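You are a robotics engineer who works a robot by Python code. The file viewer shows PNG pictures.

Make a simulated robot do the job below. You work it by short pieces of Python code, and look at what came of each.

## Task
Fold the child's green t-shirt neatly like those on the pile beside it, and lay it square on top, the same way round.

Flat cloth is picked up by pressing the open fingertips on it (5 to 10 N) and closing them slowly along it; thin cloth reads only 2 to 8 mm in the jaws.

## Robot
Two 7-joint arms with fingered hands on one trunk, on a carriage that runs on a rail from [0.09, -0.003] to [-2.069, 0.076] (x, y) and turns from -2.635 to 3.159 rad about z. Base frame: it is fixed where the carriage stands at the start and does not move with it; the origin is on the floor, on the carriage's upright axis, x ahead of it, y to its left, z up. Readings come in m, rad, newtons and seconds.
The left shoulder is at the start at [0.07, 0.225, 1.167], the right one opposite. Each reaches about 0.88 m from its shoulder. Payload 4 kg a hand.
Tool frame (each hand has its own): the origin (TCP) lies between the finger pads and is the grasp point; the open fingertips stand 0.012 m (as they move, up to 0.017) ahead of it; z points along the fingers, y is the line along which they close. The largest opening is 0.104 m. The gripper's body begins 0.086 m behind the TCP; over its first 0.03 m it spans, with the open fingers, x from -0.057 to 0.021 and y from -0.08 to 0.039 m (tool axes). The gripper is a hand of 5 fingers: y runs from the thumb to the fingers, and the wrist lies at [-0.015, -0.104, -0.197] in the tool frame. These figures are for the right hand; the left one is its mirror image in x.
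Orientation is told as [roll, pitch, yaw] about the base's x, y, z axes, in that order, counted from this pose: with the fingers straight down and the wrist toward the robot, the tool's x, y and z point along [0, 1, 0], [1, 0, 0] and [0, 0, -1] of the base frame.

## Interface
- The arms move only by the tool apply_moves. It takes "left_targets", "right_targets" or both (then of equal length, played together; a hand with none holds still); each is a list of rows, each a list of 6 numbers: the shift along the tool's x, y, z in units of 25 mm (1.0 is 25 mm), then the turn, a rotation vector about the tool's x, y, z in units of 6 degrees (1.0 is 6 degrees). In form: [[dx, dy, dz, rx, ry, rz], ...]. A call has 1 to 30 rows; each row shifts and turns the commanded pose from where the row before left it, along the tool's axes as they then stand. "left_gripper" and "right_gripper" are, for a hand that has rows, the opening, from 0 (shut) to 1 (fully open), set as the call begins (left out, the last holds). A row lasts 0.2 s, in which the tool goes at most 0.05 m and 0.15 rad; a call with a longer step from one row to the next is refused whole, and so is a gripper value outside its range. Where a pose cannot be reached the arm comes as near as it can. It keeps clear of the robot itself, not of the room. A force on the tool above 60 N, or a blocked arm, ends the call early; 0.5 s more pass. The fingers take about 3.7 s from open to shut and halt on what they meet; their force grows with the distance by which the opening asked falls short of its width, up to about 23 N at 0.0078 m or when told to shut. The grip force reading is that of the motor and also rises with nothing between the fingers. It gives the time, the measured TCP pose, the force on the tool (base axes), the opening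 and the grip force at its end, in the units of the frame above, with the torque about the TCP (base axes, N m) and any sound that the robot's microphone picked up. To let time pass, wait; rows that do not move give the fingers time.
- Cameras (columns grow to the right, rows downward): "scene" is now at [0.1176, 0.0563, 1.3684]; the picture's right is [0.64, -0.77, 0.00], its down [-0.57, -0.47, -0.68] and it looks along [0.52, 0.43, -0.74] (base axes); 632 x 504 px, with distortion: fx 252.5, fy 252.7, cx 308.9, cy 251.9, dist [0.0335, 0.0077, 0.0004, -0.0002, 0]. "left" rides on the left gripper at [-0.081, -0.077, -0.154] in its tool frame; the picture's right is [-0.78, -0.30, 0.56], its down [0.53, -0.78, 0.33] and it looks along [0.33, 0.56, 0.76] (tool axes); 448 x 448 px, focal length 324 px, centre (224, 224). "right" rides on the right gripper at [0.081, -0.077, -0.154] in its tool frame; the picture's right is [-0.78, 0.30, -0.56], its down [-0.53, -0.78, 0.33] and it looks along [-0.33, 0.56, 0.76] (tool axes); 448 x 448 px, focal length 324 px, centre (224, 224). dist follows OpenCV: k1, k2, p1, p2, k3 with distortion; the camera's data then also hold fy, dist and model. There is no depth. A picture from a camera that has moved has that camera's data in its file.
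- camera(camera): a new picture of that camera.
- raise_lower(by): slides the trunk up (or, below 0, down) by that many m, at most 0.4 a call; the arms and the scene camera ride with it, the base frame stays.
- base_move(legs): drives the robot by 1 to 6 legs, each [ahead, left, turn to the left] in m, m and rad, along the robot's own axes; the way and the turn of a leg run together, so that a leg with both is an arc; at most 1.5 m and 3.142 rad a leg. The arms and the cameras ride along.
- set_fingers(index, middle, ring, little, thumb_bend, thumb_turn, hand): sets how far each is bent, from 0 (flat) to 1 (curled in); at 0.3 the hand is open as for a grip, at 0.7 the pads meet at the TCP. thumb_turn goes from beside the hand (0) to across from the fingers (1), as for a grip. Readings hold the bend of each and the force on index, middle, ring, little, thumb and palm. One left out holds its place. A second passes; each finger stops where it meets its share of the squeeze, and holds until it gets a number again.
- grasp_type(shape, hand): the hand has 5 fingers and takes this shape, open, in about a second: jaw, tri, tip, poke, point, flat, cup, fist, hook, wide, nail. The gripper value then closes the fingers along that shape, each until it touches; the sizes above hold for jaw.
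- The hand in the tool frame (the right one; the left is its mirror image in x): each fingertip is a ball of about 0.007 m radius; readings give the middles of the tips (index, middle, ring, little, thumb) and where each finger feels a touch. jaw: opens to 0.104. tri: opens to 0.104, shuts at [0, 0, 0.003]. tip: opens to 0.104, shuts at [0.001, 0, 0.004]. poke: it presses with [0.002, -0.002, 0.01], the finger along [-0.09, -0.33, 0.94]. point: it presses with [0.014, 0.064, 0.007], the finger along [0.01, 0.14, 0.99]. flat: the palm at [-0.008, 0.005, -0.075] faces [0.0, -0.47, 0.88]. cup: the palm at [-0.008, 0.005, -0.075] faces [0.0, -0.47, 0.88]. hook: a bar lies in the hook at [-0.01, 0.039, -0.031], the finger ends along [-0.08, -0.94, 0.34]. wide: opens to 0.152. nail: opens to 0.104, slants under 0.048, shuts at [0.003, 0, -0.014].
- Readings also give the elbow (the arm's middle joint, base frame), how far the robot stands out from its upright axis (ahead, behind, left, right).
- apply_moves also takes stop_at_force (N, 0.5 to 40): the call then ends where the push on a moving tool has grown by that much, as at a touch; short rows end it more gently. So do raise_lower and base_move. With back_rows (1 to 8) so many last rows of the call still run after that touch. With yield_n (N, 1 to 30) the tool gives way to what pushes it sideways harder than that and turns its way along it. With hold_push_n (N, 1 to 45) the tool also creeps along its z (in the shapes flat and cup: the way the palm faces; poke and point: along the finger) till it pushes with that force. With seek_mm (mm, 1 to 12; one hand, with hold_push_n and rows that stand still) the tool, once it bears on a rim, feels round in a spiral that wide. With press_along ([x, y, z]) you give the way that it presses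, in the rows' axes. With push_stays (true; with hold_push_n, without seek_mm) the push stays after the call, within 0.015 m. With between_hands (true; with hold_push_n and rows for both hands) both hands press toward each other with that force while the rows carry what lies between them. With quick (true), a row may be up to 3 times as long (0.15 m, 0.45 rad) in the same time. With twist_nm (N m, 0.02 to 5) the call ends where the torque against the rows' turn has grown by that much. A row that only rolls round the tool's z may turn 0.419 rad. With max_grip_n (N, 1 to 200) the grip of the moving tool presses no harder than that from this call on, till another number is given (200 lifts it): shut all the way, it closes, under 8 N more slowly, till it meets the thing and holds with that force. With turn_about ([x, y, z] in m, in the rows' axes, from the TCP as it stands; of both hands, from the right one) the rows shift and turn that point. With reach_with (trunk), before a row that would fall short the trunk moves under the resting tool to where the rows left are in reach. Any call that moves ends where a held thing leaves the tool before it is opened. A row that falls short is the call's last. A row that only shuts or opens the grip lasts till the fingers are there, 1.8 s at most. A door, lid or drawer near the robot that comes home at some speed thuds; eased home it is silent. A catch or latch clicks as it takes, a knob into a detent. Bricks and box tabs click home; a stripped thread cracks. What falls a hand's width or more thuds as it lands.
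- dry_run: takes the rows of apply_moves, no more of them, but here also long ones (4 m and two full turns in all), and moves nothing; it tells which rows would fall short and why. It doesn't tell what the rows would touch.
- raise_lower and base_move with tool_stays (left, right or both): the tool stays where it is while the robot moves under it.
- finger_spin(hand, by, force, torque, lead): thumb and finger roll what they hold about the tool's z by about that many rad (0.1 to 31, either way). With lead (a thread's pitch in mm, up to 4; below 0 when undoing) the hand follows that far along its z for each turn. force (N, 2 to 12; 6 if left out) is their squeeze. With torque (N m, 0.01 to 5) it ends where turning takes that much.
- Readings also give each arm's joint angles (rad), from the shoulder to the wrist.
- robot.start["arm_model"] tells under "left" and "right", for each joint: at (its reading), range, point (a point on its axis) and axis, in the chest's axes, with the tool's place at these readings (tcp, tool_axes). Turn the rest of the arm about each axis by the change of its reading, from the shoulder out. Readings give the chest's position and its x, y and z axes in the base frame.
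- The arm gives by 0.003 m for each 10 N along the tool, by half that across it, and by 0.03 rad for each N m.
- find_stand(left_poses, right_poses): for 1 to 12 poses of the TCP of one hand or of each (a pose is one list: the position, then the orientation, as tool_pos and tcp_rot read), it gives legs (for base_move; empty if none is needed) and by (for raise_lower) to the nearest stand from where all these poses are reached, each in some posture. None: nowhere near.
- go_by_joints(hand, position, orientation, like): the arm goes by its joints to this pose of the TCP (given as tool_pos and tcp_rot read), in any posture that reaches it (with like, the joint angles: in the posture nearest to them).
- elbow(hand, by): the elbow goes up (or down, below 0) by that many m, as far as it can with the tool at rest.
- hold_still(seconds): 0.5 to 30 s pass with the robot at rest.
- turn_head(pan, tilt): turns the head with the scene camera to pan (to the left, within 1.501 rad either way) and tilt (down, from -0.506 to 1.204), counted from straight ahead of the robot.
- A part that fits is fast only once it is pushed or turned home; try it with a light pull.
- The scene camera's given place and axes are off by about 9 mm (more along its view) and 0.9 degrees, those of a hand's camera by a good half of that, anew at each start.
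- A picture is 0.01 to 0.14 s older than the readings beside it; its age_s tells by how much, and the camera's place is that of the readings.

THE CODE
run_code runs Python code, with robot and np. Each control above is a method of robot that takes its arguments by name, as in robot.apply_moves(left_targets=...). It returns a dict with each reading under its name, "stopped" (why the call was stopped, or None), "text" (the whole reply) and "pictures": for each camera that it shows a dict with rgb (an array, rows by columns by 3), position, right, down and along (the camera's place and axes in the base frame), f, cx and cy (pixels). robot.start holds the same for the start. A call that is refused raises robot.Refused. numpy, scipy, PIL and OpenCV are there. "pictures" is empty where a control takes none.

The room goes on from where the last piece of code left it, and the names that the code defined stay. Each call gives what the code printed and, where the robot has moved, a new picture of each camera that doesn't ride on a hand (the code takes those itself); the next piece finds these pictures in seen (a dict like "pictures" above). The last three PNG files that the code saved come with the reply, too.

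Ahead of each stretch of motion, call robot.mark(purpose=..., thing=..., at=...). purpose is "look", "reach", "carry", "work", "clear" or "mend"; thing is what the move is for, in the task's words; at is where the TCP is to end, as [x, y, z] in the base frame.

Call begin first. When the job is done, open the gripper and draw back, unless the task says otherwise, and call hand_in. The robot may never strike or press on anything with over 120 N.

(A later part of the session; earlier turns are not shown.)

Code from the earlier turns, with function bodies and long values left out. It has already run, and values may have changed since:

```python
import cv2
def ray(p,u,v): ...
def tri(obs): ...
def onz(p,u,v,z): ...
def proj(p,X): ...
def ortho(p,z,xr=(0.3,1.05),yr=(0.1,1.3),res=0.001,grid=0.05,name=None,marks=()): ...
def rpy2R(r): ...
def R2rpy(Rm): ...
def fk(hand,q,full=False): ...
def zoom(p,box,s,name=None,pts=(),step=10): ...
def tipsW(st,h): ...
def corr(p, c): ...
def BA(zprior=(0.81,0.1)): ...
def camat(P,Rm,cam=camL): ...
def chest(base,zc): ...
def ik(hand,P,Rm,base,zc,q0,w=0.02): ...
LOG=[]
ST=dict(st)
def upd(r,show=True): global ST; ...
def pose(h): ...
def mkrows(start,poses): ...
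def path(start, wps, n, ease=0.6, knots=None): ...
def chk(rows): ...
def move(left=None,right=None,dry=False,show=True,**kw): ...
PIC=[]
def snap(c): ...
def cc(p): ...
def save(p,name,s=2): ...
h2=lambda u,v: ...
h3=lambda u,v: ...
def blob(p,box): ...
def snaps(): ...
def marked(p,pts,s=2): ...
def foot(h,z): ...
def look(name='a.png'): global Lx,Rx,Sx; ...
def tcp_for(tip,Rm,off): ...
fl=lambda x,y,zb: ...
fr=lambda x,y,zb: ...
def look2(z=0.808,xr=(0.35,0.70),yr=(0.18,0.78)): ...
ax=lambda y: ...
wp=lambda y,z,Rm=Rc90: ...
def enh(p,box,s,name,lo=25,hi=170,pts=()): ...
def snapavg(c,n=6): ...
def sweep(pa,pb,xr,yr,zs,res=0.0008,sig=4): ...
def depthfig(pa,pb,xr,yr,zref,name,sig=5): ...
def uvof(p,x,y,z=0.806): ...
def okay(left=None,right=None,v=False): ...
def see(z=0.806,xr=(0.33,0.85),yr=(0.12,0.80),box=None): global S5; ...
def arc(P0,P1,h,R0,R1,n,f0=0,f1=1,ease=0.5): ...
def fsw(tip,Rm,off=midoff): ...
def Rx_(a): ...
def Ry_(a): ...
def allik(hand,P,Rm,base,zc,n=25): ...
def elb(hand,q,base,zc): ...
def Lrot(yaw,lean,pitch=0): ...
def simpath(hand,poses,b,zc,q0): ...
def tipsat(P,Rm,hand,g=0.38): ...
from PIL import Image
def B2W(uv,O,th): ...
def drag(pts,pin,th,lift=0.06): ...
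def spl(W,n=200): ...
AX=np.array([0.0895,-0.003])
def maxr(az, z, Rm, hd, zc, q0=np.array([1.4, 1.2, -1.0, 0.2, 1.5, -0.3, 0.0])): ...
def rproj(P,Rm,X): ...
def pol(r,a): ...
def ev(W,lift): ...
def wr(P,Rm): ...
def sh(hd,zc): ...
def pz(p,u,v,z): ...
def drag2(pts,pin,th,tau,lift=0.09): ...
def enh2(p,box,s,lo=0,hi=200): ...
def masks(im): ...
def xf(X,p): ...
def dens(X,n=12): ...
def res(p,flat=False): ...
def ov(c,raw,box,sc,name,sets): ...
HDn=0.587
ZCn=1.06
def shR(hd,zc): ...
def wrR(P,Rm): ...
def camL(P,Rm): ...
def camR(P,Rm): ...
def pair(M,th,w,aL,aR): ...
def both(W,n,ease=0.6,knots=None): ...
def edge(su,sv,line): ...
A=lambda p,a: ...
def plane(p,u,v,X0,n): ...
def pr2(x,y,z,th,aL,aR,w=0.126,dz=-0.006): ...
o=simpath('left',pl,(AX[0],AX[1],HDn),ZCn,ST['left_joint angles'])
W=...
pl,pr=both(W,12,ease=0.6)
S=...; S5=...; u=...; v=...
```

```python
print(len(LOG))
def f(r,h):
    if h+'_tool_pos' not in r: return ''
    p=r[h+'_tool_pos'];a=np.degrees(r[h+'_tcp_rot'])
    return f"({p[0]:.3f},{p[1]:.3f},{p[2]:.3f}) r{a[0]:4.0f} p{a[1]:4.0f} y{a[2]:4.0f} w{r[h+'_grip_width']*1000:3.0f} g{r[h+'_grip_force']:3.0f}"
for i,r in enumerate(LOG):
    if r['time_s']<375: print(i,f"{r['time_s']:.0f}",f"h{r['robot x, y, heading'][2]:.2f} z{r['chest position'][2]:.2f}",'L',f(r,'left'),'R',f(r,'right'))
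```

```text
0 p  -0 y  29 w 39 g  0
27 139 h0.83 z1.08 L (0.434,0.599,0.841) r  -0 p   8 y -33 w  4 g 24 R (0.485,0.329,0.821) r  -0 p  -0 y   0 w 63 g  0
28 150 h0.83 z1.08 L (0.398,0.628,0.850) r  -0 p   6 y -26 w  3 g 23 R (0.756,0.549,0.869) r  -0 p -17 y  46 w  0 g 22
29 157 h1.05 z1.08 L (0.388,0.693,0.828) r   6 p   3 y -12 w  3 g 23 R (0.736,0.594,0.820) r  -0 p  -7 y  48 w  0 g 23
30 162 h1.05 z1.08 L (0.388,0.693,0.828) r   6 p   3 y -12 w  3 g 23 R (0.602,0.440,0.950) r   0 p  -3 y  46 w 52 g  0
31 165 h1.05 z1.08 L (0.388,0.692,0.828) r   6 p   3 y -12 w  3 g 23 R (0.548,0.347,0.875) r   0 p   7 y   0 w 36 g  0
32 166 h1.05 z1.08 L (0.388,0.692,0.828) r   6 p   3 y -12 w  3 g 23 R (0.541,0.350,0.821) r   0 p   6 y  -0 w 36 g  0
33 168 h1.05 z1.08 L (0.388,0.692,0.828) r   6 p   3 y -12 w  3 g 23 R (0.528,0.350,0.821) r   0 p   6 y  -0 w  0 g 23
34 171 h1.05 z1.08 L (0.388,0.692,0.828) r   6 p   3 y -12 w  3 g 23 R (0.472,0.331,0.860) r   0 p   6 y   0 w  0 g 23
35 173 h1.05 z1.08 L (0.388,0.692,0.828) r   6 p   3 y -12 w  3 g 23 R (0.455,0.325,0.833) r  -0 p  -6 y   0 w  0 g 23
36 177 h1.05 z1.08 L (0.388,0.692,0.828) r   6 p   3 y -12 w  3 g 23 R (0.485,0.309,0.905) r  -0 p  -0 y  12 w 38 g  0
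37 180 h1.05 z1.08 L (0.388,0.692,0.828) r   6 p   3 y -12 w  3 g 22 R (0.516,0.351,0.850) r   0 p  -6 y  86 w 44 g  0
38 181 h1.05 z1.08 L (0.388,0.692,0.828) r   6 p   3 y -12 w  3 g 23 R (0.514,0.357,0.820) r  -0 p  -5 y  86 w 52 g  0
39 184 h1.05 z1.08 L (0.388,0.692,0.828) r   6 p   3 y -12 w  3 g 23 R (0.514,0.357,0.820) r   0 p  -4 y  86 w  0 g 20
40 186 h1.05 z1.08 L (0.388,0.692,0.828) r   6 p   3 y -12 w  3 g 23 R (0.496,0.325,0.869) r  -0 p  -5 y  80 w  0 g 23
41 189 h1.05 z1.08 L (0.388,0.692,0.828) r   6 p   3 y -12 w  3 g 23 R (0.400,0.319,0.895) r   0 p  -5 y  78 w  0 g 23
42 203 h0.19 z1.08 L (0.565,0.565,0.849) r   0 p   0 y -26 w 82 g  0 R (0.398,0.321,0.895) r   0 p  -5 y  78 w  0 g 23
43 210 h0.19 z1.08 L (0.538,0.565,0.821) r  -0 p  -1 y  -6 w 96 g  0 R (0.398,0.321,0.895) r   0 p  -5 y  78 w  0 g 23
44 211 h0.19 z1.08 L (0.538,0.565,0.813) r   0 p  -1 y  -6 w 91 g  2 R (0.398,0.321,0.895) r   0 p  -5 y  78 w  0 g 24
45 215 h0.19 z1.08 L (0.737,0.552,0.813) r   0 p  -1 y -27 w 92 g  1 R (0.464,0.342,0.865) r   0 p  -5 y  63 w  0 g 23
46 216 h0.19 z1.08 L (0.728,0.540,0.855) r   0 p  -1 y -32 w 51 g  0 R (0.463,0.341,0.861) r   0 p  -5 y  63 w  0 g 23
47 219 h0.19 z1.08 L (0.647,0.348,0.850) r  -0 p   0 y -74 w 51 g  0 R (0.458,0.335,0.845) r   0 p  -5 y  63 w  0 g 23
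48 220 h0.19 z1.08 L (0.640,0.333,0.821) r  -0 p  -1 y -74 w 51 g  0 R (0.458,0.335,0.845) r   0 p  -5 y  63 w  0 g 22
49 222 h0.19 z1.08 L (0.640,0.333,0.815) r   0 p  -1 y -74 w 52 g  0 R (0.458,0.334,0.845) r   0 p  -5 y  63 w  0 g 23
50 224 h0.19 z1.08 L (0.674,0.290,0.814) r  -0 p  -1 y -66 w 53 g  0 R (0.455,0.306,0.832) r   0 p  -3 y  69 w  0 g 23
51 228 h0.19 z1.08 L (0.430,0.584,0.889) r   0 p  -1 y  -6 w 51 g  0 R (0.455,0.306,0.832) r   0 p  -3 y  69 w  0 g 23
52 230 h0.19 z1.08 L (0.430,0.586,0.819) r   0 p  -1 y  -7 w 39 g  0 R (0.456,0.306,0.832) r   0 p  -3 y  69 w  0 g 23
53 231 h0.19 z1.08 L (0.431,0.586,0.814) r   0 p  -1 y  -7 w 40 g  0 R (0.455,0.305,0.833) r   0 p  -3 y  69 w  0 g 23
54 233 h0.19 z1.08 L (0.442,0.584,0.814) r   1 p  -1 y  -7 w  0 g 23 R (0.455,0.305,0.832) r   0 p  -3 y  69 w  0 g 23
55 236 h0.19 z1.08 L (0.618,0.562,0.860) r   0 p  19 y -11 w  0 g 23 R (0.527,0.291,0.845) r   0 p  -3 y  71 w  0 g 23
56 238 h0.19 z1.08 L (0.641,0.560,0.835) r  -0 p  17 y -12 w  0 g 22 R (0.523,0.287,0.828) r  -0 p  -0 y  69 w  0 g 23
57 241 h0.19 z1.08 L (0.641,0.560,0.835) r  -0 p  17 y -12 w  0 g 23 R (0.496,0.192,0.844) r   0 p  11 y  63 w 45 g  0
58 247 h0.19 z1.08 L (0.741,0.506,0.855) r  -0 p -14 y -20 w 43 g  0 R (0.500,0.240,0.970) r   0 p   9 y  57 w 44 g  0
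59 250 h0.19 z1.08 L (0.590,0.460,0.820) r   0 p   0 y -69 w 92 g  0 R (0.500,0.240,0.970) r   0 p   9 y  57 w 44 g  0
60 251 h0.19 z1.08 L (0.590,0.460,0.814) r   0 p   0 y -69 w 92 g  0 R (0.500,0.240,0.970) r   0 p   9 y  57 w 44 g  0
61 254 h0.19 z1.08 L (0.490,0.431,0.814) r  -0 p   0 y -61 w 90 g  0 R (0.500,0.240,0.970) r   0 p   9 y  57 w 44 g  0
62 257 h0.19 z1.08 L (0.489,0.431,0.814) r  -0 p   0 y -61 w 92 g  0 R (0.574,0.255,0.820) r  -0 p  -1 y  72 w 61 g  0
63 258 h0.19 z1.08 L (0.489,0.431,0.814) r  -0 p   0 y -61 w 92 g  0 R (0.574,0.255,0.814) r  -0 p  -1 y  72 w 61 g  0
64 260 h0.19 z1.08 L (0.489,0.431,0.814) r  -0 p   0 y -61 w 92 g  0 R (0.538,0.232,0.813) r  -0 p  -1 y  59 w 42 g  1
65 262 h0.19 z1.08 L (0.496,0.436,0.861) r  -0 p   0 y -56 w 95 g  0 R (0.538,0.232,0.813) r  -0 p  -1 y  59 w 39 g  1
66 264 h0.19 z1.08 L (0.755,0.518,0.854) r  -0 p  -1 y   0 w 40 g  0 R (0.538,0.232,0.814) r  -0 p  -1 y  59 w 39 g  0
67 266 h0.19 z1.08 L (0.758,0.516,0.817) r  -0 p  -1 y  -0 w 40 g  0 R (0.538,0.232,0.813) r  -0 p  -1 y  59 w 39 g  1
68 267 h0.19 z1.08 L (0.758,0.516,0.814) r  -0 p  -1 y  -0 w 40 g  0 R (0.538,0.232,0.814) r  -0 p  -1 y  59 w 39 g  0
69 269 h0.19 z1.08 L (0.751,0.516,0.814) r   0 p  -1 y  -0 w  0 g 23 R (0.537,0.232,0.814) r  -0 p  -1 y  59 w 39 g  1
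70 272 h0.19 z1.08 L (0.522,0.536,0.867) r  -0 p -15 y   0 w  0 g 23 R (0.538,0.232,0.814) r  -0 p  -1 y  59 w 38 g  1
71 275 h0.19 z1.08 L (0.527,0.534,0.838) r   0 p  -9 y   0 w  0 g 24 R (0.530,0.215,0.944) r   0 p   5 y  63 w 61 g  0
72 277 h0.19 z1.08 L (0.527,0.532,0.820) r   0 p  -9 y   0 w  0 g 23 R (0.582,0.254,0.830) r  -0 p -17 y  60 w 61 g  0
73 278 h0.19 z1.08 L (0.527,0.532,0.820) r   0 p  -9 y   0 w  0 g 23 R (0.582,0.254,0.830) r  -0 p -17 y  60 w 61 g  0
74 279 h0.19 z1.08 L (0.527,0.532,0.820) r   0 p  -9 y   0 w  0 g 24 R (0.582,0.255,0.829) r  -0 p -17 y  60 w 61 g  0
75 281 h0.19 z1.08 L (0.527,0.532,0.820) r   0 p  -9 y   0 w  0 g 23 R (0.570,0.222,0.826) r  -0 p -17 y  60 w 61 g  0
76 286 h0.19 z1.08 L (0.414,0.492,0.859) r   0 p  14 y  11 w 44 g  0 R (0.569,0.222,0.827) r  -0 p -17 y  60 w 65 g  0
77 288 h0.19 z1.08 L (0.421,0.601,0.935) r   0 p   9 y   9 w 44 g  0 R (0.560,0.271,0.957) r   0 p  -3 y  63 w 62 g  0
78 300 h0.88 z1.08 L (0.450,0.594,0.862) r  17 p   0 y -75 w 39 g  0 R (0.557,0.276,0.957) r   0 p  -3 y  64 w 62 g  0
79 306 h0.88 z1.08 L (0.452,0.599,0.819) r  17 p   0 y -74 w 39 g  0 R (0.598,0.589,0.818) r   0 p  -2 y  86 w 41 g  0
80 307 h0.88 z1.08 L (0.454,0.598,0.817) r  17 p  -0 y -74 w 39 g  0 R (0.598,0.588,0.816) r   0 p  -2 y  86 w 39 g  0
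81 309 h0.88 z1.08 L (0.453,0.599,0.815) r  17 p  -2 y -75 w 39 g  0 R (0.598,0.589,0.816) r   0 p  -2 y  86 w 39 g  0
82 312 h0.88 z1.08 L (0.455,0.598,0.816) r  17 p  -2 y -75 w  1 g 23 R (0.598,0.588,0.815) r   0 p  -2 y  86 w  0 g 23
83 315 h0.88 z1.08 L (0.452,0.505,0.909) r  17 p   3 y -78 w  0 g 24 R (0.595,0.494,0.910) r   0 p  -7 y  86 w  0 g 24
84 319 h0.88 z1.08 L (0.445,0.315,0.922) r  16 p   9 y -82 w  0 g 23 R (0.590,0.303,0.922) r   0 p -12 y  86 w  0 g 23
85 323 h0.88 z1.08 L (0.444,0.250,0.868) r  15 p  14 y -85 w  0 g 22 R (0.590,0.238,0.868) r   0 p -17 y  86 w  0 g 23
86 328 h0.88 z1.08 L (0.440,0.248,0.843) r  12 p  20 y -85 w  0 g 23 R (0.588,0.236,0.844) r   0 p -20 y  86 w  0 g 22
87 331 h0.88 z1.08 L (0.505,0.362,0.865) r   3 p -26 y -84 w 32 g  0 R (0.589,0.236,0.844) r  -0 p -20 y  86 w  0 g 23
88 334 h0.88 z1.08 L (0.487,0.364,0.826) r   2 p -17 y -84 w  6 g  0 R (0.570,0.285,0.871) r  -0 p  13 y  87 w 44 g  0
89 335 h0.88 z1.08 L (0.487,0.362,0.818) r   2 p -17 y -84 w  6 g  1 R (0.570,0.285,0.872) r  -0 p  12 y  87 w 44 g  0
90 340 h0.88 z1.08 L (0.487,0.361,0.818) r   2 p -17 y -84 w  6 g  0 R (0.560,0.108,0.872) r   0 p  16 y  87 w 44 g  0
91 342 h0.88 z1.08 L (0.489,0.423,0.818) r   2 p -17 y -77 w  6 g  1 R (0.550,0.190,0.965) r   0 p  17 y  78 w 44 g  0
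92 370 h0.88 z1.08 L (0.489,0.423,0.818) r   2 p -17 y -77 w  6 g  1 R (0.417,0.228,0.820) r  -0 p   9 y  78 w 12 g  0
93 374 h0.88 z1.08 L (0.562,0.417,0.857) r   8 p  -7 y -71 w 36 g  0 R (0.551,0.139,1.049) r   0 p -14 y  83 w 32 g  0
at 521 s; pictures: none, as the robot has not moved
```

```python
for i,r in enumerate(LOG[:28]):
    print(i,f"{r['time_s']:.0f}",f"h{r['robot x, y, heading'][2]:.2f} z{r['chest position'][2]:.2f}",'L',f(r,'left'),'R',f(r,'right'))
sc=[(i,p) for i,p in enumerate(PIC) if p['cam']=='scene'];print(len(sc),[i for i,_ in sc], list(PIC[0].keys()))
ortho(cc(PIC[0]),0.803,xr=(0.30,1.0),yr=(0.15,0.85),res=0.0007,grid=0.05,name='a.png');
```

```text
0 5 h0.24 z1.17 L (0.441,0.719,1.020) r   0 p -12 y  60 w 46 g  0 R (0.500,0.183,1.045) r   0 p   0 y  14 w104 g  0
1 9 h0.24 z1.17 L (0.444,0.598,0.832) r  -0 p   0 y  -1 w 46 g  0 R (0.519,0.248,0.832) r  -0 p   0 y  -2 w 43 g  0
2 19 h0.24 z1.17 L (0.319,0.600,0.845) r  -0 p   0 y  -3 w  0 g 23 R (0.393,0.250,0.832) r   0 p   0 y  -2 w  0 g 23
3 23 h0.24 z1.17 L (0.546,0.595,0.832) r   0 p   0 y  -2 w  0 g 23 R (0.454,0.247,0.829) r  -0 p  -0 y  -2 w  0 g 23
4 26 h0.24 z1.17 L (0.557,0.595,0.831) r   0 p   0 y  -2 w 47 g  0 R (0.466,0.246,0.829) r   0 p   0 y  -2 w 44 g  0
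5 29 h0.24 z1.17 L (0.691,0.575,0.860) r   0 p   0 y  -2 w 47 g  0 R (0.615,0.243,0.861) r   0 p   0 y  -2 w 44 g  0
6 36 h0.08 z1.08 L (0.772,0.586,0.819) r  -0 p  -0 y  -2 w 39 g  0 R (0.669,0.240,0.819) r  -0 p   0 y  -2 w 39 g  0
7 46 h0.08 z1.08 L (0.536,0.598,0.831) r   0 p   1 y  -2 w  0 g 23 R (0.608,0.243,0.824) r   0 p   0 y  -2 w  0 g 23
8 48 h0.08 z1.08 L (0.528,0.598,0.833) r   0 p  -0 y  -2 w 43 g  0 R (0.596,0.242,0.828) r  -0 p   0 y  -2 w 44 g  0
9 52 h0.08 z1.08 L (0.445,0.573,0.869) r   0 p  14 y  -2 w 43 g  0 R (0.508,0.254,0.867) r   0 p  14 y  -2 w 44 g  0
10 55 h0.08 z1.08 L (0.557,0.654,0.834) r  -0 p   0 y  87 w 51 g  0 R (0.480,0.001,1.081) r  -0 p -17 y  72 w 44 g  0
11 57 h0.08 z1.08 L (0.556,0.655,0.816) r  -0 p   0 y  87 w 52 g  0 R (0.480,-0.000,1.081) r  -0 p -17 y  72 w 44 g  0
12 66 h0.08 z1.08 L (0.549,0.531,0.926) r   0 p   0 y  87 w  0 g 23 R (0.480,0.001,1.081) r  -0 p -17 y  72 w 44 g  0
13 70 h0.08 z1.08 L (0.539,0.312,0.840) r  -0 p   0 y  87 w  0 g 23 R (0.480,0.001,1.081) r  -0 p -17 y  72 w 44 g  0
14 76 h0.08 z1.08 L (0.470,0.420,0.940) r   0 p  -0 y  43 w 36 g  0 R (0.480,0.001,1.081) r  -0 p -17 y  72 w 44 g  0
15 78 h0.08 z1.08 L (0.506,0.420,0.882) r   0 p   0 y   0 w 36 g  0 R (0.480,0.001,1.081) r  -0 p -17 y  72 w 44 g  0
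16 82 h0.08 z1.08 L (0.564,0.392,0.853) r  -0 p  -0 y  74 w 36 g  0 R (0.480,0.001,1.081) r  -0 p -17 y  72 w 44 g  0
17 90 h0.08 z1.08 L (0.562,0.390,0.882) r   0 p   0 y  74 w  0 g 11 R (0.480,0.001,1.081) r  -0 p -17 y  72 w 44 g  0
18 94 h0.08 z1.08 L (0.535,0.356,0.887) r   0 p  -0 y -20 w 29 g  0 R (0.480,0.001,1.081) r  -0 p -17 y  72 w 44 g  0
19 100 h0.08 z1.08 L (0.523,0.342,0.846) r   0 p  10 y -49 w 28 g  0 R (0.480,0.001,1.081) r  -0 p -17 y  72 w 44 g  0
20 102 h0.08 z1.08 L (0.552,0.369,0.846) r  -0 p   9 y -41 w 12 g  2 R (0.480,0.001,1.081) r  -0 p -17 y  72 w 44 g  0
21 106 h0.08 z1.08 L (0.494,0.470,0.924) r   0 p  10 y -45 w  4 g 23 R (0.480,0.001,1.081) r  -0 p -17 y  72 w 44 g  0
22 110 h0.08 z1.08 L (0.413,0.675,0.840) r   0 p  17 y -57 w  4 g 23 R (0.480,0.001,1.081) r  -0 p -17 y  72 w 44 g  0
23 118 h0.08 z1.08 L (0.413,0.675,0.840) r   0 p  17 y -57 w  4 g 23 R (0.529,0.298,0.824) r   0 p   0 y  24 w 82 g  0
24 122 h0.08 z1.08 L (0.425,0.604,0.842) r  -0 p   8 y -32 w  4 g 22 R (0.540,0.209,0.815) r   0 p   0 y  19 w 73 g  1
25 124 h0.08 z1.08 L (0.425,0.604,0.842) r  -0 p   8 y -32 w  4 g 23 R (0.537,0.218,0.857) r  -0 p   0 y  22 w 38 g  0
26 128 h0.17 z1.08 L (0.425,0.605,0.842) r  -0 p   8 y -32 w  4 g 23 R (0.530,0.270,0.895) r   0 p  -0 y  29 w 39 g  0
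27 139 h0.83 z1.08 L (0.434,0.599,0.841) r  -0 p   8 y -33 w  4 g 24 R (0.485,0.329,0.821) r  -0 p  -0 y   0 w 63 g  0
96 [0, 4, 5, 8, 11, 14, 17, 20, 23, 26, 29, 32, 35, 38, 41, 44, 47, 50, 53, 56, 60, 63, 67, 70, 73, 76, 79, 82, 85, 89, 92, 95, 98, 101, 104, 107, 110, 113, 116, 119, 122, 125, 128, 131, 134, 137, 140, 143, 146, 149, 152, 155, 158, 161, 164, 167, 170, 173, 176, 179, 182, 185, 188, 191, 194, 197, 200, 203, 206, 209, 212, 215, 218, 221, 224, 227, 230, 233, 236, 239, 242, 245, 248, 251, 254, 257, 260, 263, 266, 269, 272, 275, 278, 281, 284, 287] ['position', 'right', 'down', 'along', 'f', 'cx', 'cy', 'fy', 'dist', 'model', 'age_s', 'rgb', 'cam', 'st']
at 521 s; pictures: a.png
```

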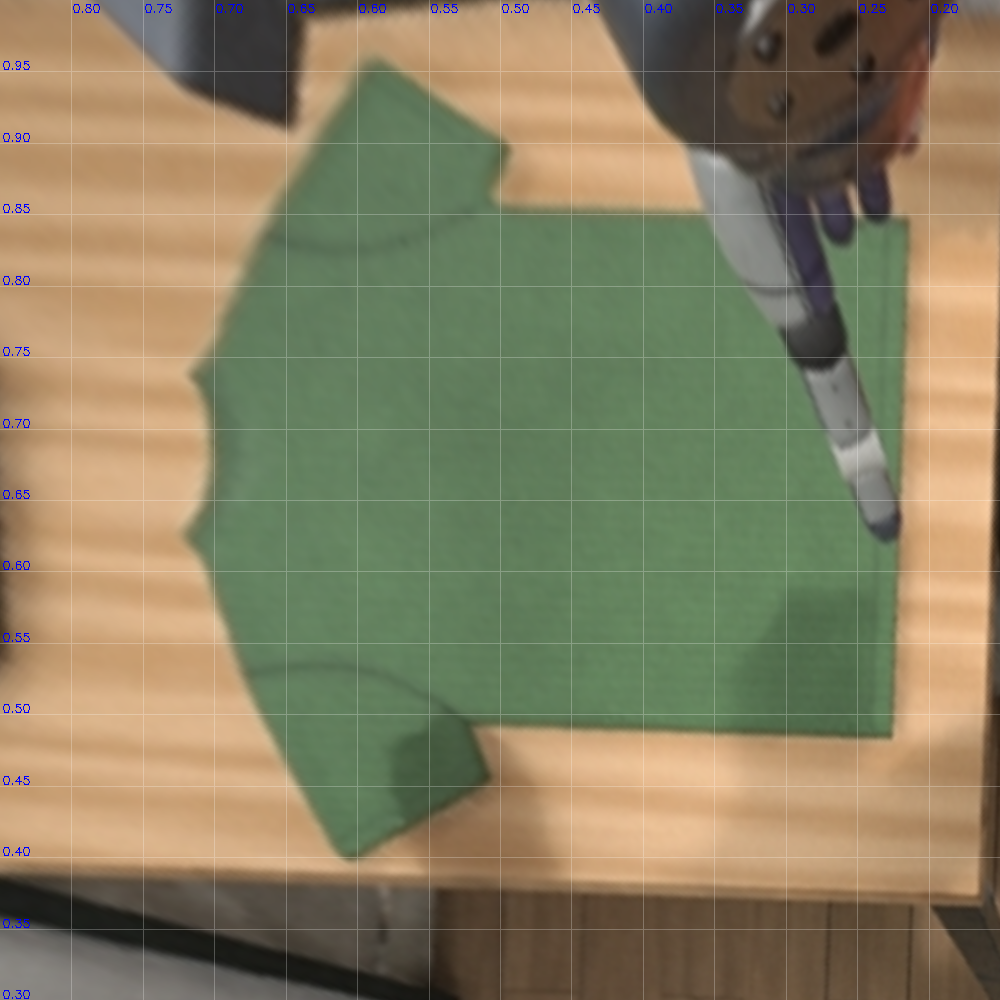

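```python
look()
```

```text
at 521 s; pictures: a.png
```

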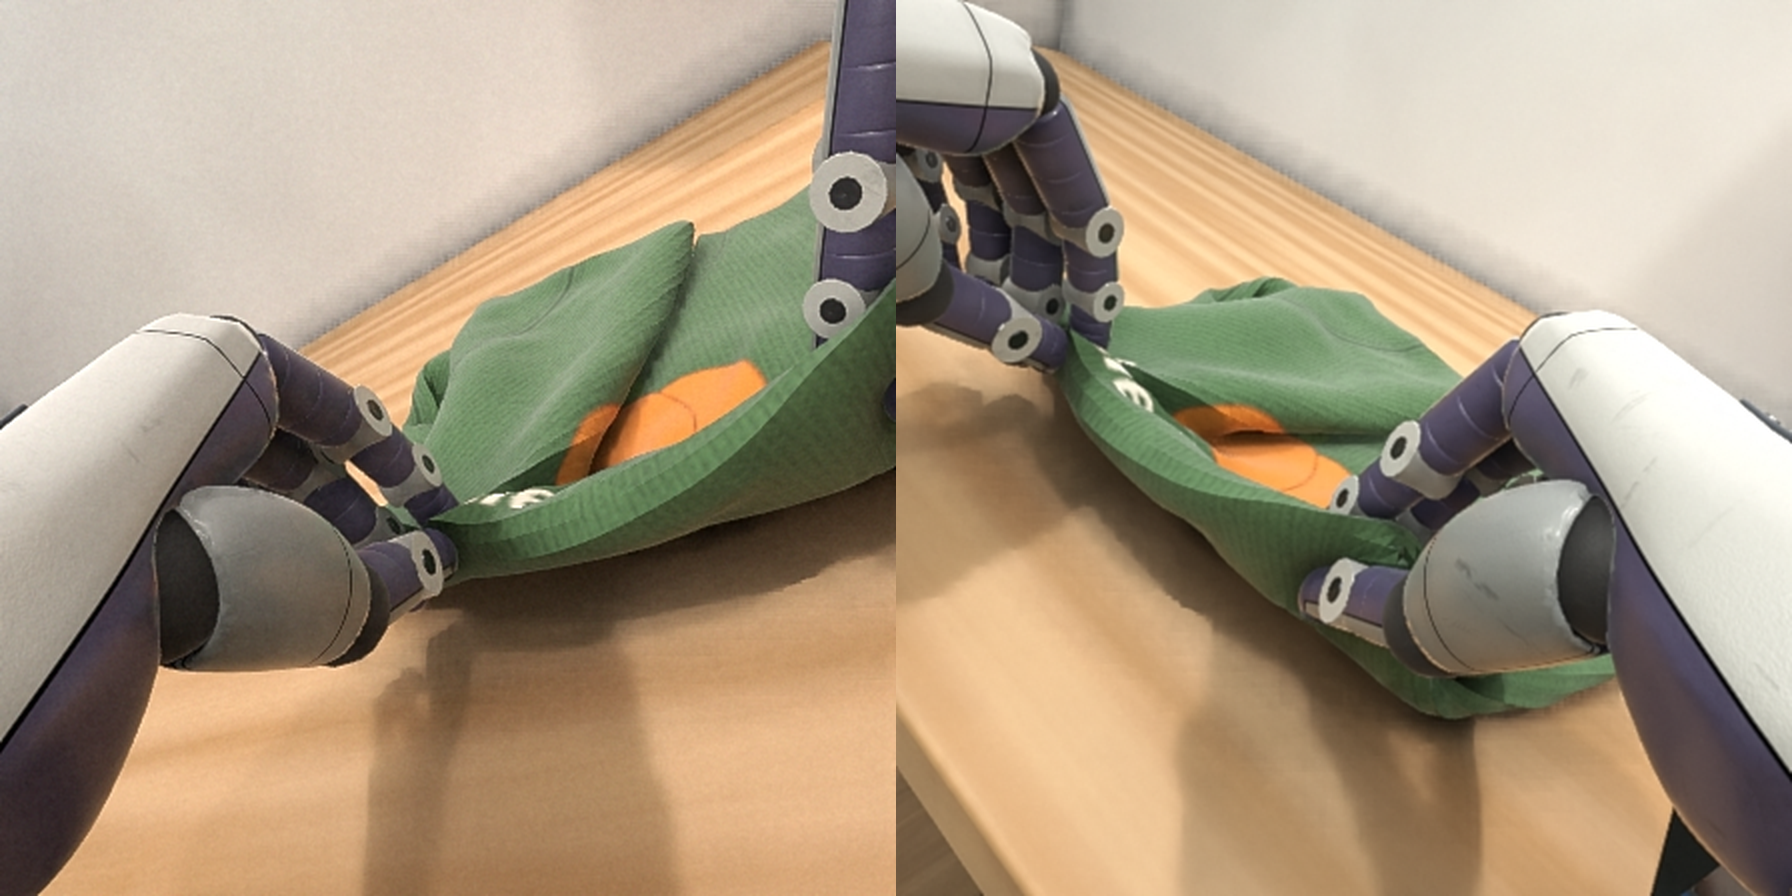

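```python
Image.fromarray(Sx['rgb']).resize((1264,1008),Image.BICUBIC).save('b.png')
ortho(Sx,0.815,xr=(0.3,1.0),yr=(0.05,1.3),res=0.001,name='c.png')
print(ST.keys())
for i,r in enumerate(LOG[:100]):
    try: print(i,r['time_s'],r['robot x, y, heading'],round(r['chest position'][2],3),'L',r['left_tool_pos'],np.round(np.degrees(r['left_tcp_rot'])),r['left_grip_width'],'R',r['right_tool_pos'],np.round(np.degrees(r['right_tcp_rot'])),r['right_grip_width'])
    except Exception as e: print(i,e)
```

```text
1.054] 1.08 L [0.3878, 0.6921, 0.8281] [  6.   3. -12.] 0.0032 R [0.3998, 0.3194, 0.8949] [ 0. -5. 78.] 0.0
42 202.6 [0.0911, -0.0047, 0.191] 1.081 L [0.5646, 0.5645, 0.8494] [  0.   0. -26.] 0.0816 R [0.398, 0.3209, 0.8946] [ 0. -5. 78.] 0.0
43 209.7 [0.0911, -0.0047, 0.191] 1.081 L [0.5385, 0.5654, 0.8209] [-0. -1. -6.] 0.0959 R [0.3982, 0.3208, 0.8946] [ 0. -5. 78.] 0.0
44 211.3 [0.0911, -0.0047, 0.191] 1.081 L [0.5382, 0.5649, 0.8134] [ 0. -1. -6.] 0.0911 R [0.3978, 0.3205, 0.8948] [ 0. -5. 78.] 0.0
45 215.2 [0.0911, -0.0047, 0.191] 1.081 L [0.7373, 0.5516, 0.8132] [  0.  -1. -27.] 0.0922 R [0.4636, 0.3418, 0.8649] [ 0. -5. 63.] 0.0
46 216.4 [0.0911, -0.0047, 0.191] 1.081 L [0.7282, 0.5403, 0.8547] [  0.  -1. -32.] 0.051 R [0.4626, 0.3414, 0.861] [ 0. -5. 63.] 0.0
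47 219.0 [0.0911, -0.0047, 0.191] 1.082 L [0.6472, 0.3478, 0.8497] [ -0.   0. -74.] 0.0513 R [0.4583, 0.3345, 0.8452] [ 0. -5. 63.] 0.0
48 220.3 [0.0911, -0.0047, 0.191] 1.082 L [0.6403, 0.3334, 0.8205] [ -0.  -1. -74.] 0.0513 R [0.4584, 0.3345, 0.8453] [ 0. -5. 63.] 0.0
49 221.5 [0.0911, -0.0047, 0.191] 1.082 L [0.6404, 0.333, 0.815] [  0.  -1. -74.] 0.052 R [0.458, 0.3343, 0.8454] [ 0. -5. 63.] 0.0
50 224.1 [0.0911, -0.0047, 0.191] 1.082 L [0.674, 0.2905, 0.8136] [ -0.  -1. -66.] 0.0526 R [0.4552, 0.3057, 0.8319] [ 0. -3. 69.] 0.0
51 228.3 [0.0911, -0.0047, 0.191] 1.082 L [0.4298, 0.5839, 0.8893] [ 0. -1. -6.] 0.0511 R [0.4554, 0.3057, 0.832] [ 0. -3. 69.] 0.0
52 230.0 [0.0911, -0.0047, 0.191] 1.082 L [0.4304, 0.5857, 0.819] [ 0. -1. -7.] 0.0393 R [0.4555, 0.3057, 0.8319] [ 0. -3. 69.] 0.0
53 230.9 [0.0911, -0.0047, 0.191] 1.082 L [0.4307, 0.5857, 0.8135] [ 0. -1. -7.] 0.0395 R [0.4552, 0.3052, 0.8325] [ 0. -3. 69.] 0.0
54 233.2 [0.0911, -0.0047, 0.191] 1.082 L [0.4423, 0.5842, 0.8141] [ 1. -1. -7.] 0.0 R [0.455, 0.3051, 0.8324] [ 0. -3. 69.] 0.0
55 236.4 [0.0911, -0.0047, 0.191] 1.082 L [0.6183, 0.5622, 0.8596] [  0.  19. -11.] 0.0 R [0.5275, 0.2915, 0.8453] [ 0. -3. 71.] 0.0
56 237.7 [0.0911, -0.0047, 0.191] 1.082 L [0.641, 0.5604, 0.835] [ -0.  17. -12.] 0.0 R [0.5227, 0.2874, 0.8281] [-0. -0. 69.] 0.0
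57 241.4 [0.0911, -0.0047, 0.191] 1.082 L [0.6408, 0.5601, 0.835] [ -0.  17. -12.] 0.0 R [0.496, 0.192, 0.8441] [ 0. 11. 63.] 0.0452
58 247.4 [0.0911, -0.0047, 0.191] 1.082 L [0.7409, 0.5059, 0.8549] [ -0. -14. -20.] 0.0428 R [0.5001, 0.2401, 0.9701] [ 0.  9. 57.] 0.0436
59 250.3 [0.0911, -0.0047, 0.191] 1.082 L [0.5902, 0.4604, 0.82] [  0.   0. -69.] 0.0917 R [0.5, 0.2403, 0.97] [ 0.  9. 57.] 0.0436
60 251.4 [0.0911, -0.0047, 0.191] 1.082 L [0.5904, 0.4603, 0.8141] [  0.   0. -69.] 0.0917 R [0.4998, 0.24, 0.9702] [ 0.  9. 57.] 0.0436
61 254.2 [0.0911, -0.0047, 0.191] 1.082 L [0.4898, 0.4309, 0.8138] [ -0.   0. -61.] 0.0898 R [0.5, 0.2401, 0.97] [ 0.  9. 57.] 0.0436
62 256.7 [0.0911, -0.0047, 0.191] 1.082 L [0.4893, 0.4308, 0.8139] [ -0.   0. -61.] 0.0917 R [0.5743, 0.2553, 0.8204] [-0. -1. 72.] 0.0612
63 258.2 [0.0911, -0.0047, 0.191] 1.082 L [0.4894, 0.4308, 0.8141] [ -0.   0. -61.] 0.0915 R [0.574, 0.2552, 0.8135] [-0. -1. 72.] 0.0614
64 260.4 [0.0911, -0.0047, 0.191] 1.082 L [0.4895, 0.4307, 0.814] [ -0.   0. -61.] 0.0919 R [0.538, 0.2321, 0.8134] [-0. -1. 59.] 0.042
65 261.6 [0.0911, -0.0047, 0.191] 1.082 L [0.4962, 0.4358, 0.8605] [ -0.   0. -56.] 0.0949 R [0.5381, 0.2323, 0.8134] [-0. -1. 59.] 0.0387
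66 264.3 [0.0911, -0.0047, 0.191] 1.082 L [0.7553, 0.5178, 0.8544] [-0. -1.  0.] 0.0399 R [0.538, 0.2324, 0.8135] [-0. -1. 59.] 0.0387
67 265.8 [0.0911, -0.0047, 0.191] 1.082 L [0.7584, 0.5159, 0.8173] [-0. -1. -0.] 0.0399 R [0.5381, 0.2324, 0.8134] [-0. -1. 59.] 0.0387
68 266.6 [0.0911, -0.0047, 0.191] 1.082 L [0.7584, 0.5156, 0.8137] [-0. -1. -0.] 0.0403 R [0.5376, 0.232, 0.8135] [-0. -1. 59.] 0.0387
69 268.9 [0.0911, -0.0047, 0.191] 1.082 L [0.7508, 0.5158, 0.8142] [ 0. -1. -0.] 0.0 R [0.5374, 0.2319, 0.8136] [-0. -1. 59.] 0.0387
70 272.5 [0.0911, -0.0047, 0.191] 1.082 L [0.5225, 0.5359, 0.8666] [ -0. -15.   0.] 0.0 R [0.5378, 0.2321, 0.8135] [-0. -1. 59.] 0.0385
71 274.9 [0.0911, -0.0047, 0.191] 1.082 L [0.5274, 0.5338, 0.8381] [ 0. -9.  0.] 0.0 R [0.5304, 0.215, 0.9442] [ 0.  5. 63.] 0.0614
72 277.2 [0.0911, -0.0047, 0.191] 1.082 L [0.5267, 0.5321, 0.8204] [ 0. -9.  0.] 0.0 R [0.5816, 0.2542, 0.8297] [ -0. -17.  60.] 0.0614
73 278.3 [0.0911, -0.0047, 0.191] 1.082 L [0.5269, 0.5323, 0.8196] [ 0. -9.  0.] 0.0 R [0.5815, 0.2541, 0.8299] [ -0. -17.  60.] 0.0614
74 279.1 [0.0911, -0.0047, 0.191] 1.082 L [0.5268, 0.5322, 0.8196] [ 0. -9.  0.] 0.0 R [0.5819, 0.2545, 0.829] [ -0. -17.  60.] 0.0614
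75 281.1 [0.0911, -0.0047, 0.191] 1.082 L [0.5267, 0.5322, 0.8196] [ 0. -9.  0.] 0.0 R [0.5695, 0.2224, 0.8259] [ -0. -17.  60.] 0.0614
76 286.0 [0.0911, -0.0047, 0.191] 1.082 L [0.4138, 0.4919, 0.8585] [ 0. 14. 11.] 0.0439 R [0.5693, 0.2222, 0.8265] [ -0. -17.  60.] 0.065
77 288.5 [0.0911, -0.0047, 0.191] 1.082 L [0.4206, 0.6011, 0.9352] [0. 9. 9.] 0.0439 R [0.5605, 0.2706, 0.957] [ 0. -3. 63.] 0.0615
78 299.6 [0.0915, -0.0038, 0.882] 1.082 L [0.4499, 0.5938, 0.8616] [ 17.   0. -75.] 0.0387 R [0.5572, 0.2757, 0.9574] [ 0. -3. 64.] 0.0615
79 306.3 [0.0915, -0.0038, 0.882] 1.082 L [0.4517, 0.5991, 0.8194] [ 17.   0. -74.] 0.0387 R [0.598, 0.5891, 0.8176] [ 0. -2. 86.] 0.0407
80 307.4 [0.0915, -0.0038, 0.882] 1.082 L [0.4536, 0.5983, 0.8165] [ 17.  -0. -74.] 0.0393 R [0.5975, 0.5882, 0.8157] [ 0. -2. 86.] 0.0389
81 308.6 [0.0915, -0.0039, 0.882] 1.082 L [0.4534, 0.5985, 0.8154] [ 17.  -2. -75.] 0.0391 R [0.5978, 0.5888, 0.8157] [ 0. -2. 86.] 0.0393
82 312.5 [0.0915, -0.0038, 0.882] 1.082 L [0.4551, 0.5978, 0.8156] [ 17.  -2. -75.] 0.0006 R [0.5976, 0.5883, 0.8151] [ 0. -2. 86.] 0.0
83 314.8 [0.0915, -0.0039, 0.882] 1.082 L [0.452, 0.5052, 0.9089] [ 17.   3. -78.] 0.0001 R [0.5953, 0.4938, 0.9098] [ 0. -7. 86.] 0.0
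84 319.4 [0.0915, -0.0039, 0.882] 1.081 L [0.4447, 0.3152, 0.9217] [ 16.   9. -82.] 0.0001 R [0.5895, 0.303, 0.9223] [  0. -12.  86.] 0.0
85 322.7 [0.0915, -0.0039, 0.882] 1.081 L [0.4439, 0.2501, 0.8679] [ 15.  14. -85.] 0.0 R [0.5895, 0.2376, 0.8675] [  0. -17.  86.] 0.0
86 327.6 [0.0915, -0.0039, 0.882] 1.081 L [0.44, 0.2482, 0.8427] [ 12.  20. -85.] 0.0 R [0.5883, 0.2361, 0.8437] [  0. -20.  86.] 0.0
87 331.1 [0.0915, -0.0039, 0.882] 1.082 L [0.5046, 0.3621, 0.8654] [  3. -26. -84.] 0.0319 R [0.5885, 0.2363, 0.8439] [ -0. -20.  86.] 0.0
88 333.8 [0.0915, -0.0038, 0.882] 1.081 L [0.4875, 0.3641, 0.8258] [  2. -17. -84.] 0.0057 R [0.5697, 0.2848, 0.8713] [-0. 13. 87.] 0.0436
89 335.2 [0.0915, -0.0038, 0.882] 1.081 L [0.4874, 0.3616, 0.8184] [  2. -17. -84.] 0.0057 R [0.5695, 0.2847, 0.8715] [-0. 12. 87.] 0.0436
90 340.0 [0.0915, -0.0039, 0.882] 1.081 L [0.4875, 0.3614, 0.8182] [  2. -17. -84.] 0.0057 R [0.5596, 0.1085, 0.8717] [ 0. 16. 87.] 0.0436
91 342.4 [0.0915, -0.0039, 0.882] 1.082 L [0.4888, 0.4235, 0.8175] [  2. -17. -77.] 0.0057 R [0.5498, 0.1901, 0.9649] [ 0. 17. 78.] 0.0436
92 369.6 [0.0915, -0.0038, 0.882] 1.082 L [0.489, 0.4229, 0.8178] [  2. -17. -77.] 0.0057 R [0.4175, 0.2283, 0.8204] [-0.  9. 78.] 0.0122
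93 373.8 [0.0915, -0.0039, 0.882] 1.081 L [0.5618, 0.4173, 0.8565] [  8.  -7. -71.] 0.0361 R [0.5514, 0.1394, 1.0494] [  0. -14.  83.] 0.0319
94 375.4 [0.0915, -0.0038, 0.882] 1.083 L [0.5643, 0.4241, 0.8182] [  8.  -7. -71.] 0.0364 R [0.5507, 0.1392, 1.0494] [  0. -14.  83.] 0.0319
95 385.2 [0.0915, -0.0038, 0.882] 1.083 L [0.6353, 0.5248, 0.8577] [ 21. -28. -35.] 0.0 R [0.5507, 0.1395, 1.0493] [  0. -14.  83.] 0.0319
96 396.9 [0.0897, -0.0026, 0.155] 1.081 L [0.7997, 0.6716, 0.8661] [ 32. -32. -23.] 0.0 R [0.5515, 0.1351, 1.0492] [  0. -15.  82.] 0.0319
97 407.2 [0.0902, 0.0004, -0.146] 0.983 L [0.7431, 0.8808, 0.8867] [ 28. -42.  27.] 0.0 R [0.5518, 0.1351, 1.0493] [  0. -14.  83.] 0.0319
98 410.6 [0.0902, 0.0004, -0.146] 0.983 L [0.6339, 0.959, 0.9047] [ 15. -47.  59.] 0.0 R [0.5519, 0.1351, 1.0493] [  0. -14.  83.] 0.0319
99 427.1 [0.0902, 0.0004, -0.146] 0.983 L [0.7222, 0.8603, 1.0103] [ 14. -45.  50.] 0.0 R [0.5518, 0.1352, 1.0493] [  0. -14.  83.] 0.0319
at 521 s; pictures: b.png, c.png
```

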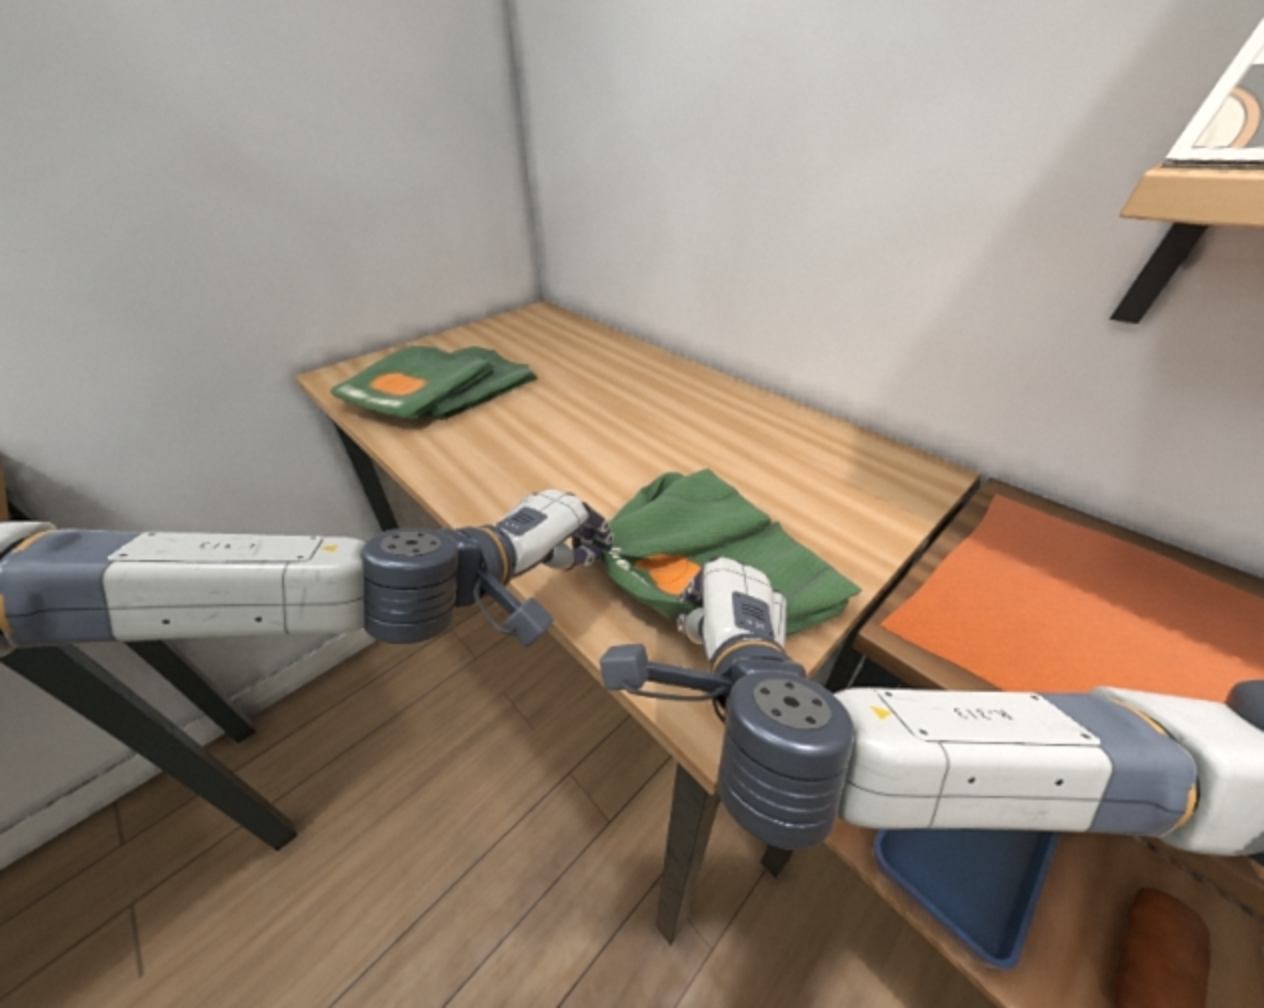

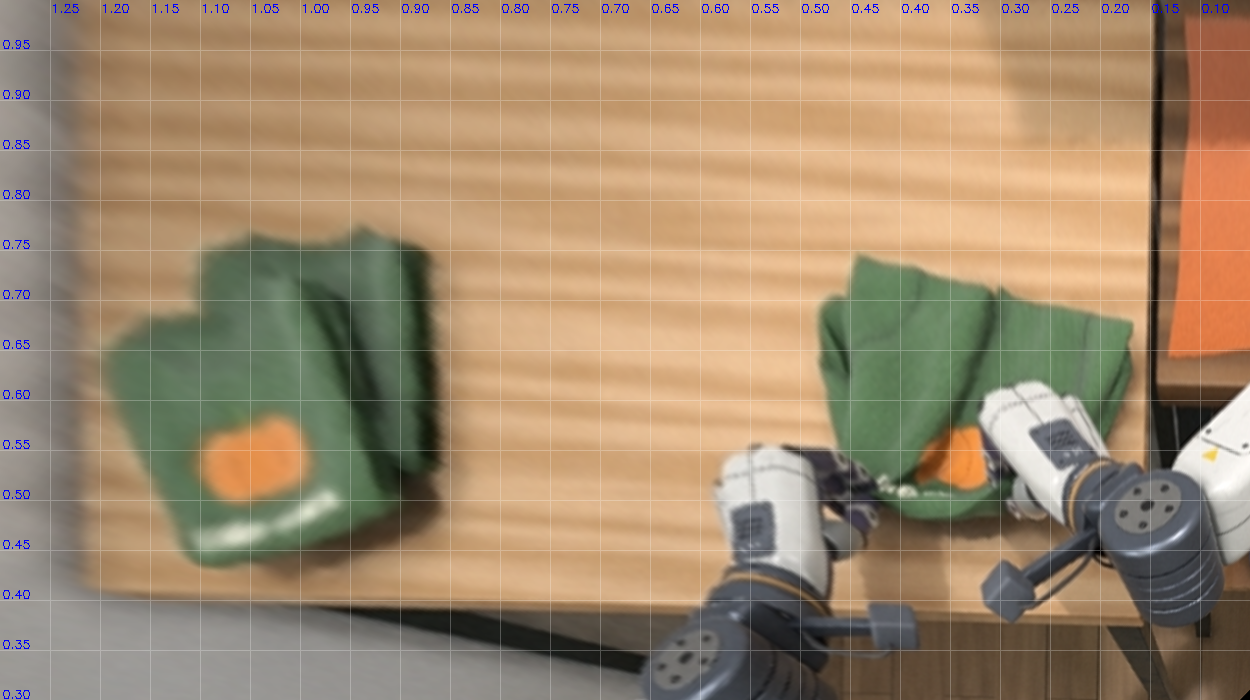

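```python
for i,r in enumerate(LOG[:42]):
    try: print(i,r['time_s'],round(r['robot x, y, heading'][2],2),round(r['chest position'][2],3),'L',np.round(r['left_tool_pos'],3),np.round(np.degrees(r['left_tcp_rot'])),r['left_grip_width'],'R',np.round(r['right_tool_pos'],3),np.round(np.degrees(r['right_tcp_rot'])),r['right_grip_width'])
    except Exception as e: print(i,e)
print(type(PIC), len(PIC), list(PIC.keys())[:50] if isinstance(PIC,dict) else '')
print([ (i,list(r['pictures'].keys())) for i,r in enumerate(LOG[:6])])
```

```text
0 5.2 0.24 1.167 L [0.44  0.719 1.02 ] [  0. -12.  60.] 0.0465 R [0.5   0.183 1.045] [ 0.  0. 14.] 0.1037
1 9.0 0.24 1.167 L [0.444 0.598 0.832] [-0.  0. -1.] 0.0465 R [0.519 0.248 0.832] [-0.  0. -2.] 0.0426
2 19.0 0.24 1.167 L [0.319 0.6   0.845] [-0.  0. -3.] 0.0 R [0.393 0.25  0.832] [ 0.  0. -2.] 0.0
3 23.4 0.24 1.168 L [0.546 0.595 0.832] [ 0.  0. -2.] 0.0 R [0.454 0.247 0.829] [-0. -0. -2.] 0.0
4 25.7 0.24 1.168 L [0.557 0.595 0.831] [ 0.  0. -2.] 0.0467 R [0.466 0.246 0.829] [ 0.  0. -2.] 0.0439
5 29.3 0.24 1.167 L [0.691 0.575 0.86 ] [ 0.  0. -2.] 0.0467 R [0.615 0.243 0.86 ] [ 0.  0. -2.] 0.0439
6 35.6 0.08 1.081 L [0.772 0.586 0.819] [-0. -0. -2.] 0.0389 R [0.669 0.24  0.819] [-0.  0. -2.] 0.0393
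7 45.7 0.08 1.081 L [0.536 0.598 0.831] [ 0.  1. -2.] 0.0 R [0.608 0.243 0.824] [ 0.  0. -2.] 0.0
8 47.9 0.08 1.08 L [0.528 0.598 0.832] [ 0. -0. -2.] 0.0432 R [0.596 0.242 0.828] [-0.  0. -2.] 0.0439
9 51.6 0.08 1.08 L [0.445 0.573 0.869] [ 0. 14. -2.] 0.0432 R [0.508 0.254 0.867] [ 0. 14. -2.] 0.0441
10 55.2 0.08 1.081 L [0.558 0.654 0.834] [-0.  0. 87.] 0.0512 R [0.48  0.001 1.082] [ -0. -17.  72.] 0.0439
11 57.3 0.08 1.081 L [0.556 0.655 0.816] [-0.  0. 87.] 0.0523 R [ 0.48  -0.     1.082] [ -0. -17.  72.] 0.0439
12 65.5 0.08 1.081 L [0.549 0.531 0.926] [ 0.  0. 87.] 0.0 R [0.48  0.001 1.081] [ -0. -17.  72.] 0.0439
13 69.8 0.08 1.081 L [0.539 0.312 0.84 ] [-0.  0. 87.] 0.0 R [0.48  0.001 1.081] [ -0. -17.  72.] 0.0439
14 75.9 0.08 1.081 L [0.47 0.42 0.94] [ 0. -0. 43.] 0.0361 R [0.48  0.001 1.082] [ -0. -17.  72.] 0.0439
15 78.0 0.08 1.081 L [0.506 0.42  0.882] [0. 0. 0.] 0.0361 R [0.48  0.001 1.081] [ -0. -17.  72.] 0.0439
16 81.5 0.08 1.081 L [0.564 0.392 0.853] [-0. -0. 74.] 0.0361 R [0.48  0.001 1.081] [ -0. -17.  72.] 0.0439
17 90.2 0.08 1.081 L [0.562 0.39  0.882] [ 0.  0. 74.] 0.0 R [0.48  0.001 1.081] [ -0. -17.  72.] 0.0439
18 94.5 0.08 1.081 L [0.535 0.356 0.887] [  0.  -0. -20.] 0.0293 R [0.48  0.001 1.081] [ -0. -17.  72.] 0.0439
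19 99.6 0.08 1.081 L [0.524 0.342 0.846] [  0.  10. -49.] 0.0282 R [0.48  0.001 1.081] [ -0. -17.  72.] 0.0439
20 102.0 0.08 1.081 L [0.552 0.369 0.846] [ -0.   9. -41.] 0.0116 R [0.48  0.001 1.081] [ -0. -17.  72.] 0.0439
21 106.5 0.08 1.081 L [0.494 0.47  0.924] [  0.  10. -45.] 0.0035 R [0.48  0.001 1.081] [ -0. -17.  72.] 0.0439
22 110.3 0.08 1.081 L [0.413 0.676 0.84 ] [  0.  17. -57.] 0.0035 R [0.48  0.001 1.081] [ -0. -17.  72.] 0.0439
23 117.8 0.08 1.08 L [0.413 0.675 0.84 ] [  0.  17. -57.] 0.0035 R [0.529 0.298 0.824] [ 0.  0. 24.] 0.0824
24 122.4 0.08 1.08 L [0.425 0.604 0.842] [ -0.   8. -32.] 0.0035 R [0.54  0.209 0.815] [ 0.  0. 19.] 0.0727
25 123.7 0.08 1.081 L [0.425 0.604 0.842] [ -0.   8. -32.] 0.0035 R [0.537 0.218 0.857] [-0.  0. 22.] 0.0381
26 128.2 0.17 1.081 L [0.425 0.605 0.842] [ -0.   8. -32.] 0.0035 R [0.53  0.27  0.895] [ 0. -0. 29.] 0.039
27 139.4 0.83 1.08 L [0.434 0.599 0.841] [ -0.   8. -33.] 0.0035 R [0.485 0.328 0.82 ] [-0. -0.  0.] 0.0627
28 150.0 0.83 1.08 L [0.398 0.628 0.85 ] [ -0.   6. -26.] 0.0032 R [0.756 0.549 0.869] [ -0. -17.  46.] 0.0
29 157.1 1.05 1.08 L [0.388 0.693 0.828] [  6.   3. -12.] 0.0032 R [0.736 0.594 0.82 ] [-0. -7. 48.] 0.0
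30 162.2 1.05 1.079 L [0.388 0.693 0.828] [  6.   3. -12.] 0.0032 R [0.602 0.44  0.95 ] [ 0. -3. 46.] 0.0517
31 164.7 1.05 1.079 L [0.388 0.692 0.828] [  6.   3. -12.] 0.0032 R [0.548 0.347 0.875] [0. 7. 0.] 0.0357
32 166.2 1.05 1.079 L [0.388 0.692 0.828] [  6.   3. -12.] 0.0032 R [0.542 0.35  0.821] [ 0.  6. -0.] 0.0357
33 168.4 1.05 1.079 L [0.388 0.692 0.828] [  6.   3. -12.] 0.0032 R [0.528 0.35  0.821] [ 0.  6. -0.] 0.0
34 171.0 1.05 1.079 L [0.388 0.692 0.828] [  6.   3. -12.] 0.0032 R [0.472 0.33  0.86 ] [0. 6. 0.] 0.0
35 172.8 1.05 1.08 L [0.388 0.692 0.828] [  6.   3. -12.] 0.0032 R [0.455 0.325 0.832] [-0. -6.  0.] 0.0
36 176.7 1.05 1.08 L [0.388 0.692 0.828] [  6.   3. -12.] 0.0032 R [0.485 0.309 0.905] [-0. -0. 12.] 0.0382
37 180.0 1.05 1.079 L [0.388 0.692 0.828] [  6.   3. -12.] 0.0032 R [0.516 0.351 0.85 ] [ 0. -6. 86.] 0.0445
38 181.4 1.05 1.079 L [0.388 0.692 0.828] [  6.   3. -12.] 0.0032 R [0.514 0.357 0.82 ] [-0. -5. 86.] 0.0524
39 184.0 1.05 1.079 L [0.388 0.692 0.828] [  6.   3. -12.] 0.0032 R [0.514 0.357 0.82 ] [ 0. -4. 86.] 0.0
40 185.6 1.05 1.079 L [0.388 0.692 0.828] [  6.   3. -12.] 0.0032 R [0.496 0.325 0.869] [-0. -5. 80.] 0.0
41 188.9 1.05 1.08 L [0.388 0.692 0.828] [  6.   3. -12.] 0.0032 R [0.4   0.319 0.895] [ 0. -5. 78.] 0.0
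<class 'list'> 293 
[(0, []), (1, []), (2, []), (3, []), (4, []), (5, [])]
at 521 s; pictures: none, as the robot has not moved
```

```python
print(type(PIC[0]), PIC[0] if not isinstance(PIC[0],(dict,tuple,list)) else (PIC[0].keys() if isinstance(PIC[0],dict) else [type(x) for x in PIC[0]]))
def _p(e):
    if isinstance(e,dict) and 'rgb' in e: return e
    for x in (e.values() if isinstance(e,dict) else e):
        if isinstance(x,dict) and 'rgb' in x: return x
sc=[(i,_p(e)) for i,e in enumerate(PIC) if _p(e) is not None and _p(e)['rgb'].shape[1]==632]
print(len(sc),[i for i,_ in sc])
ims=[]
for i,p in sc[:40:2]:
    im=ortho(p,0.808,xr=(0.28,0.92),yr=(0.1,0.8),res=0.002,grid=0.1);cv2.putText(im,str(i),(300,310),0,0.6,(255,0,0),2);ims.append(im[:320,:350])
Image.fromarray(np.vstack([np.hstack(ims[k:k+5]) for k in range(0,20,5)])).save('a.png')
```

```text
<class 'dict'> dict_keys(['position', 'right', 'down', 'along', 'f', 'cx', 'cy', 'fy', 'dist', 'model', 'age_s', 'rgb', 'cam', 'st'])
97 [0, 4, 5, 8, 11, 14, 17, 20, 23, 26, 29, 32, 35, 38, 41, 44, 47, 50, 53, 56, 60, 63, 67, 70, 73, 76, 79, 82, 85, 89, 92, 95, 98, 101, 104, 107, 110, 113, 116, 119, 122, 125, 128, 131, 134, 137, 140, 143, 146, 149, 152, 155, 158, 161, 164, 167, 170, 173, 176, 179, 182, 185, 188, 191, 194, 197, 200, 203, 206, 209, 212, 215, 218, 221, 224, 227, 230, 233, 236, 239, 242, 245, 248, 251, 254, 257, 260, 263, 266, 269, 272, 275, 278, 281, 284, 287, 290]
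at 521 s; pictures: a.png
```

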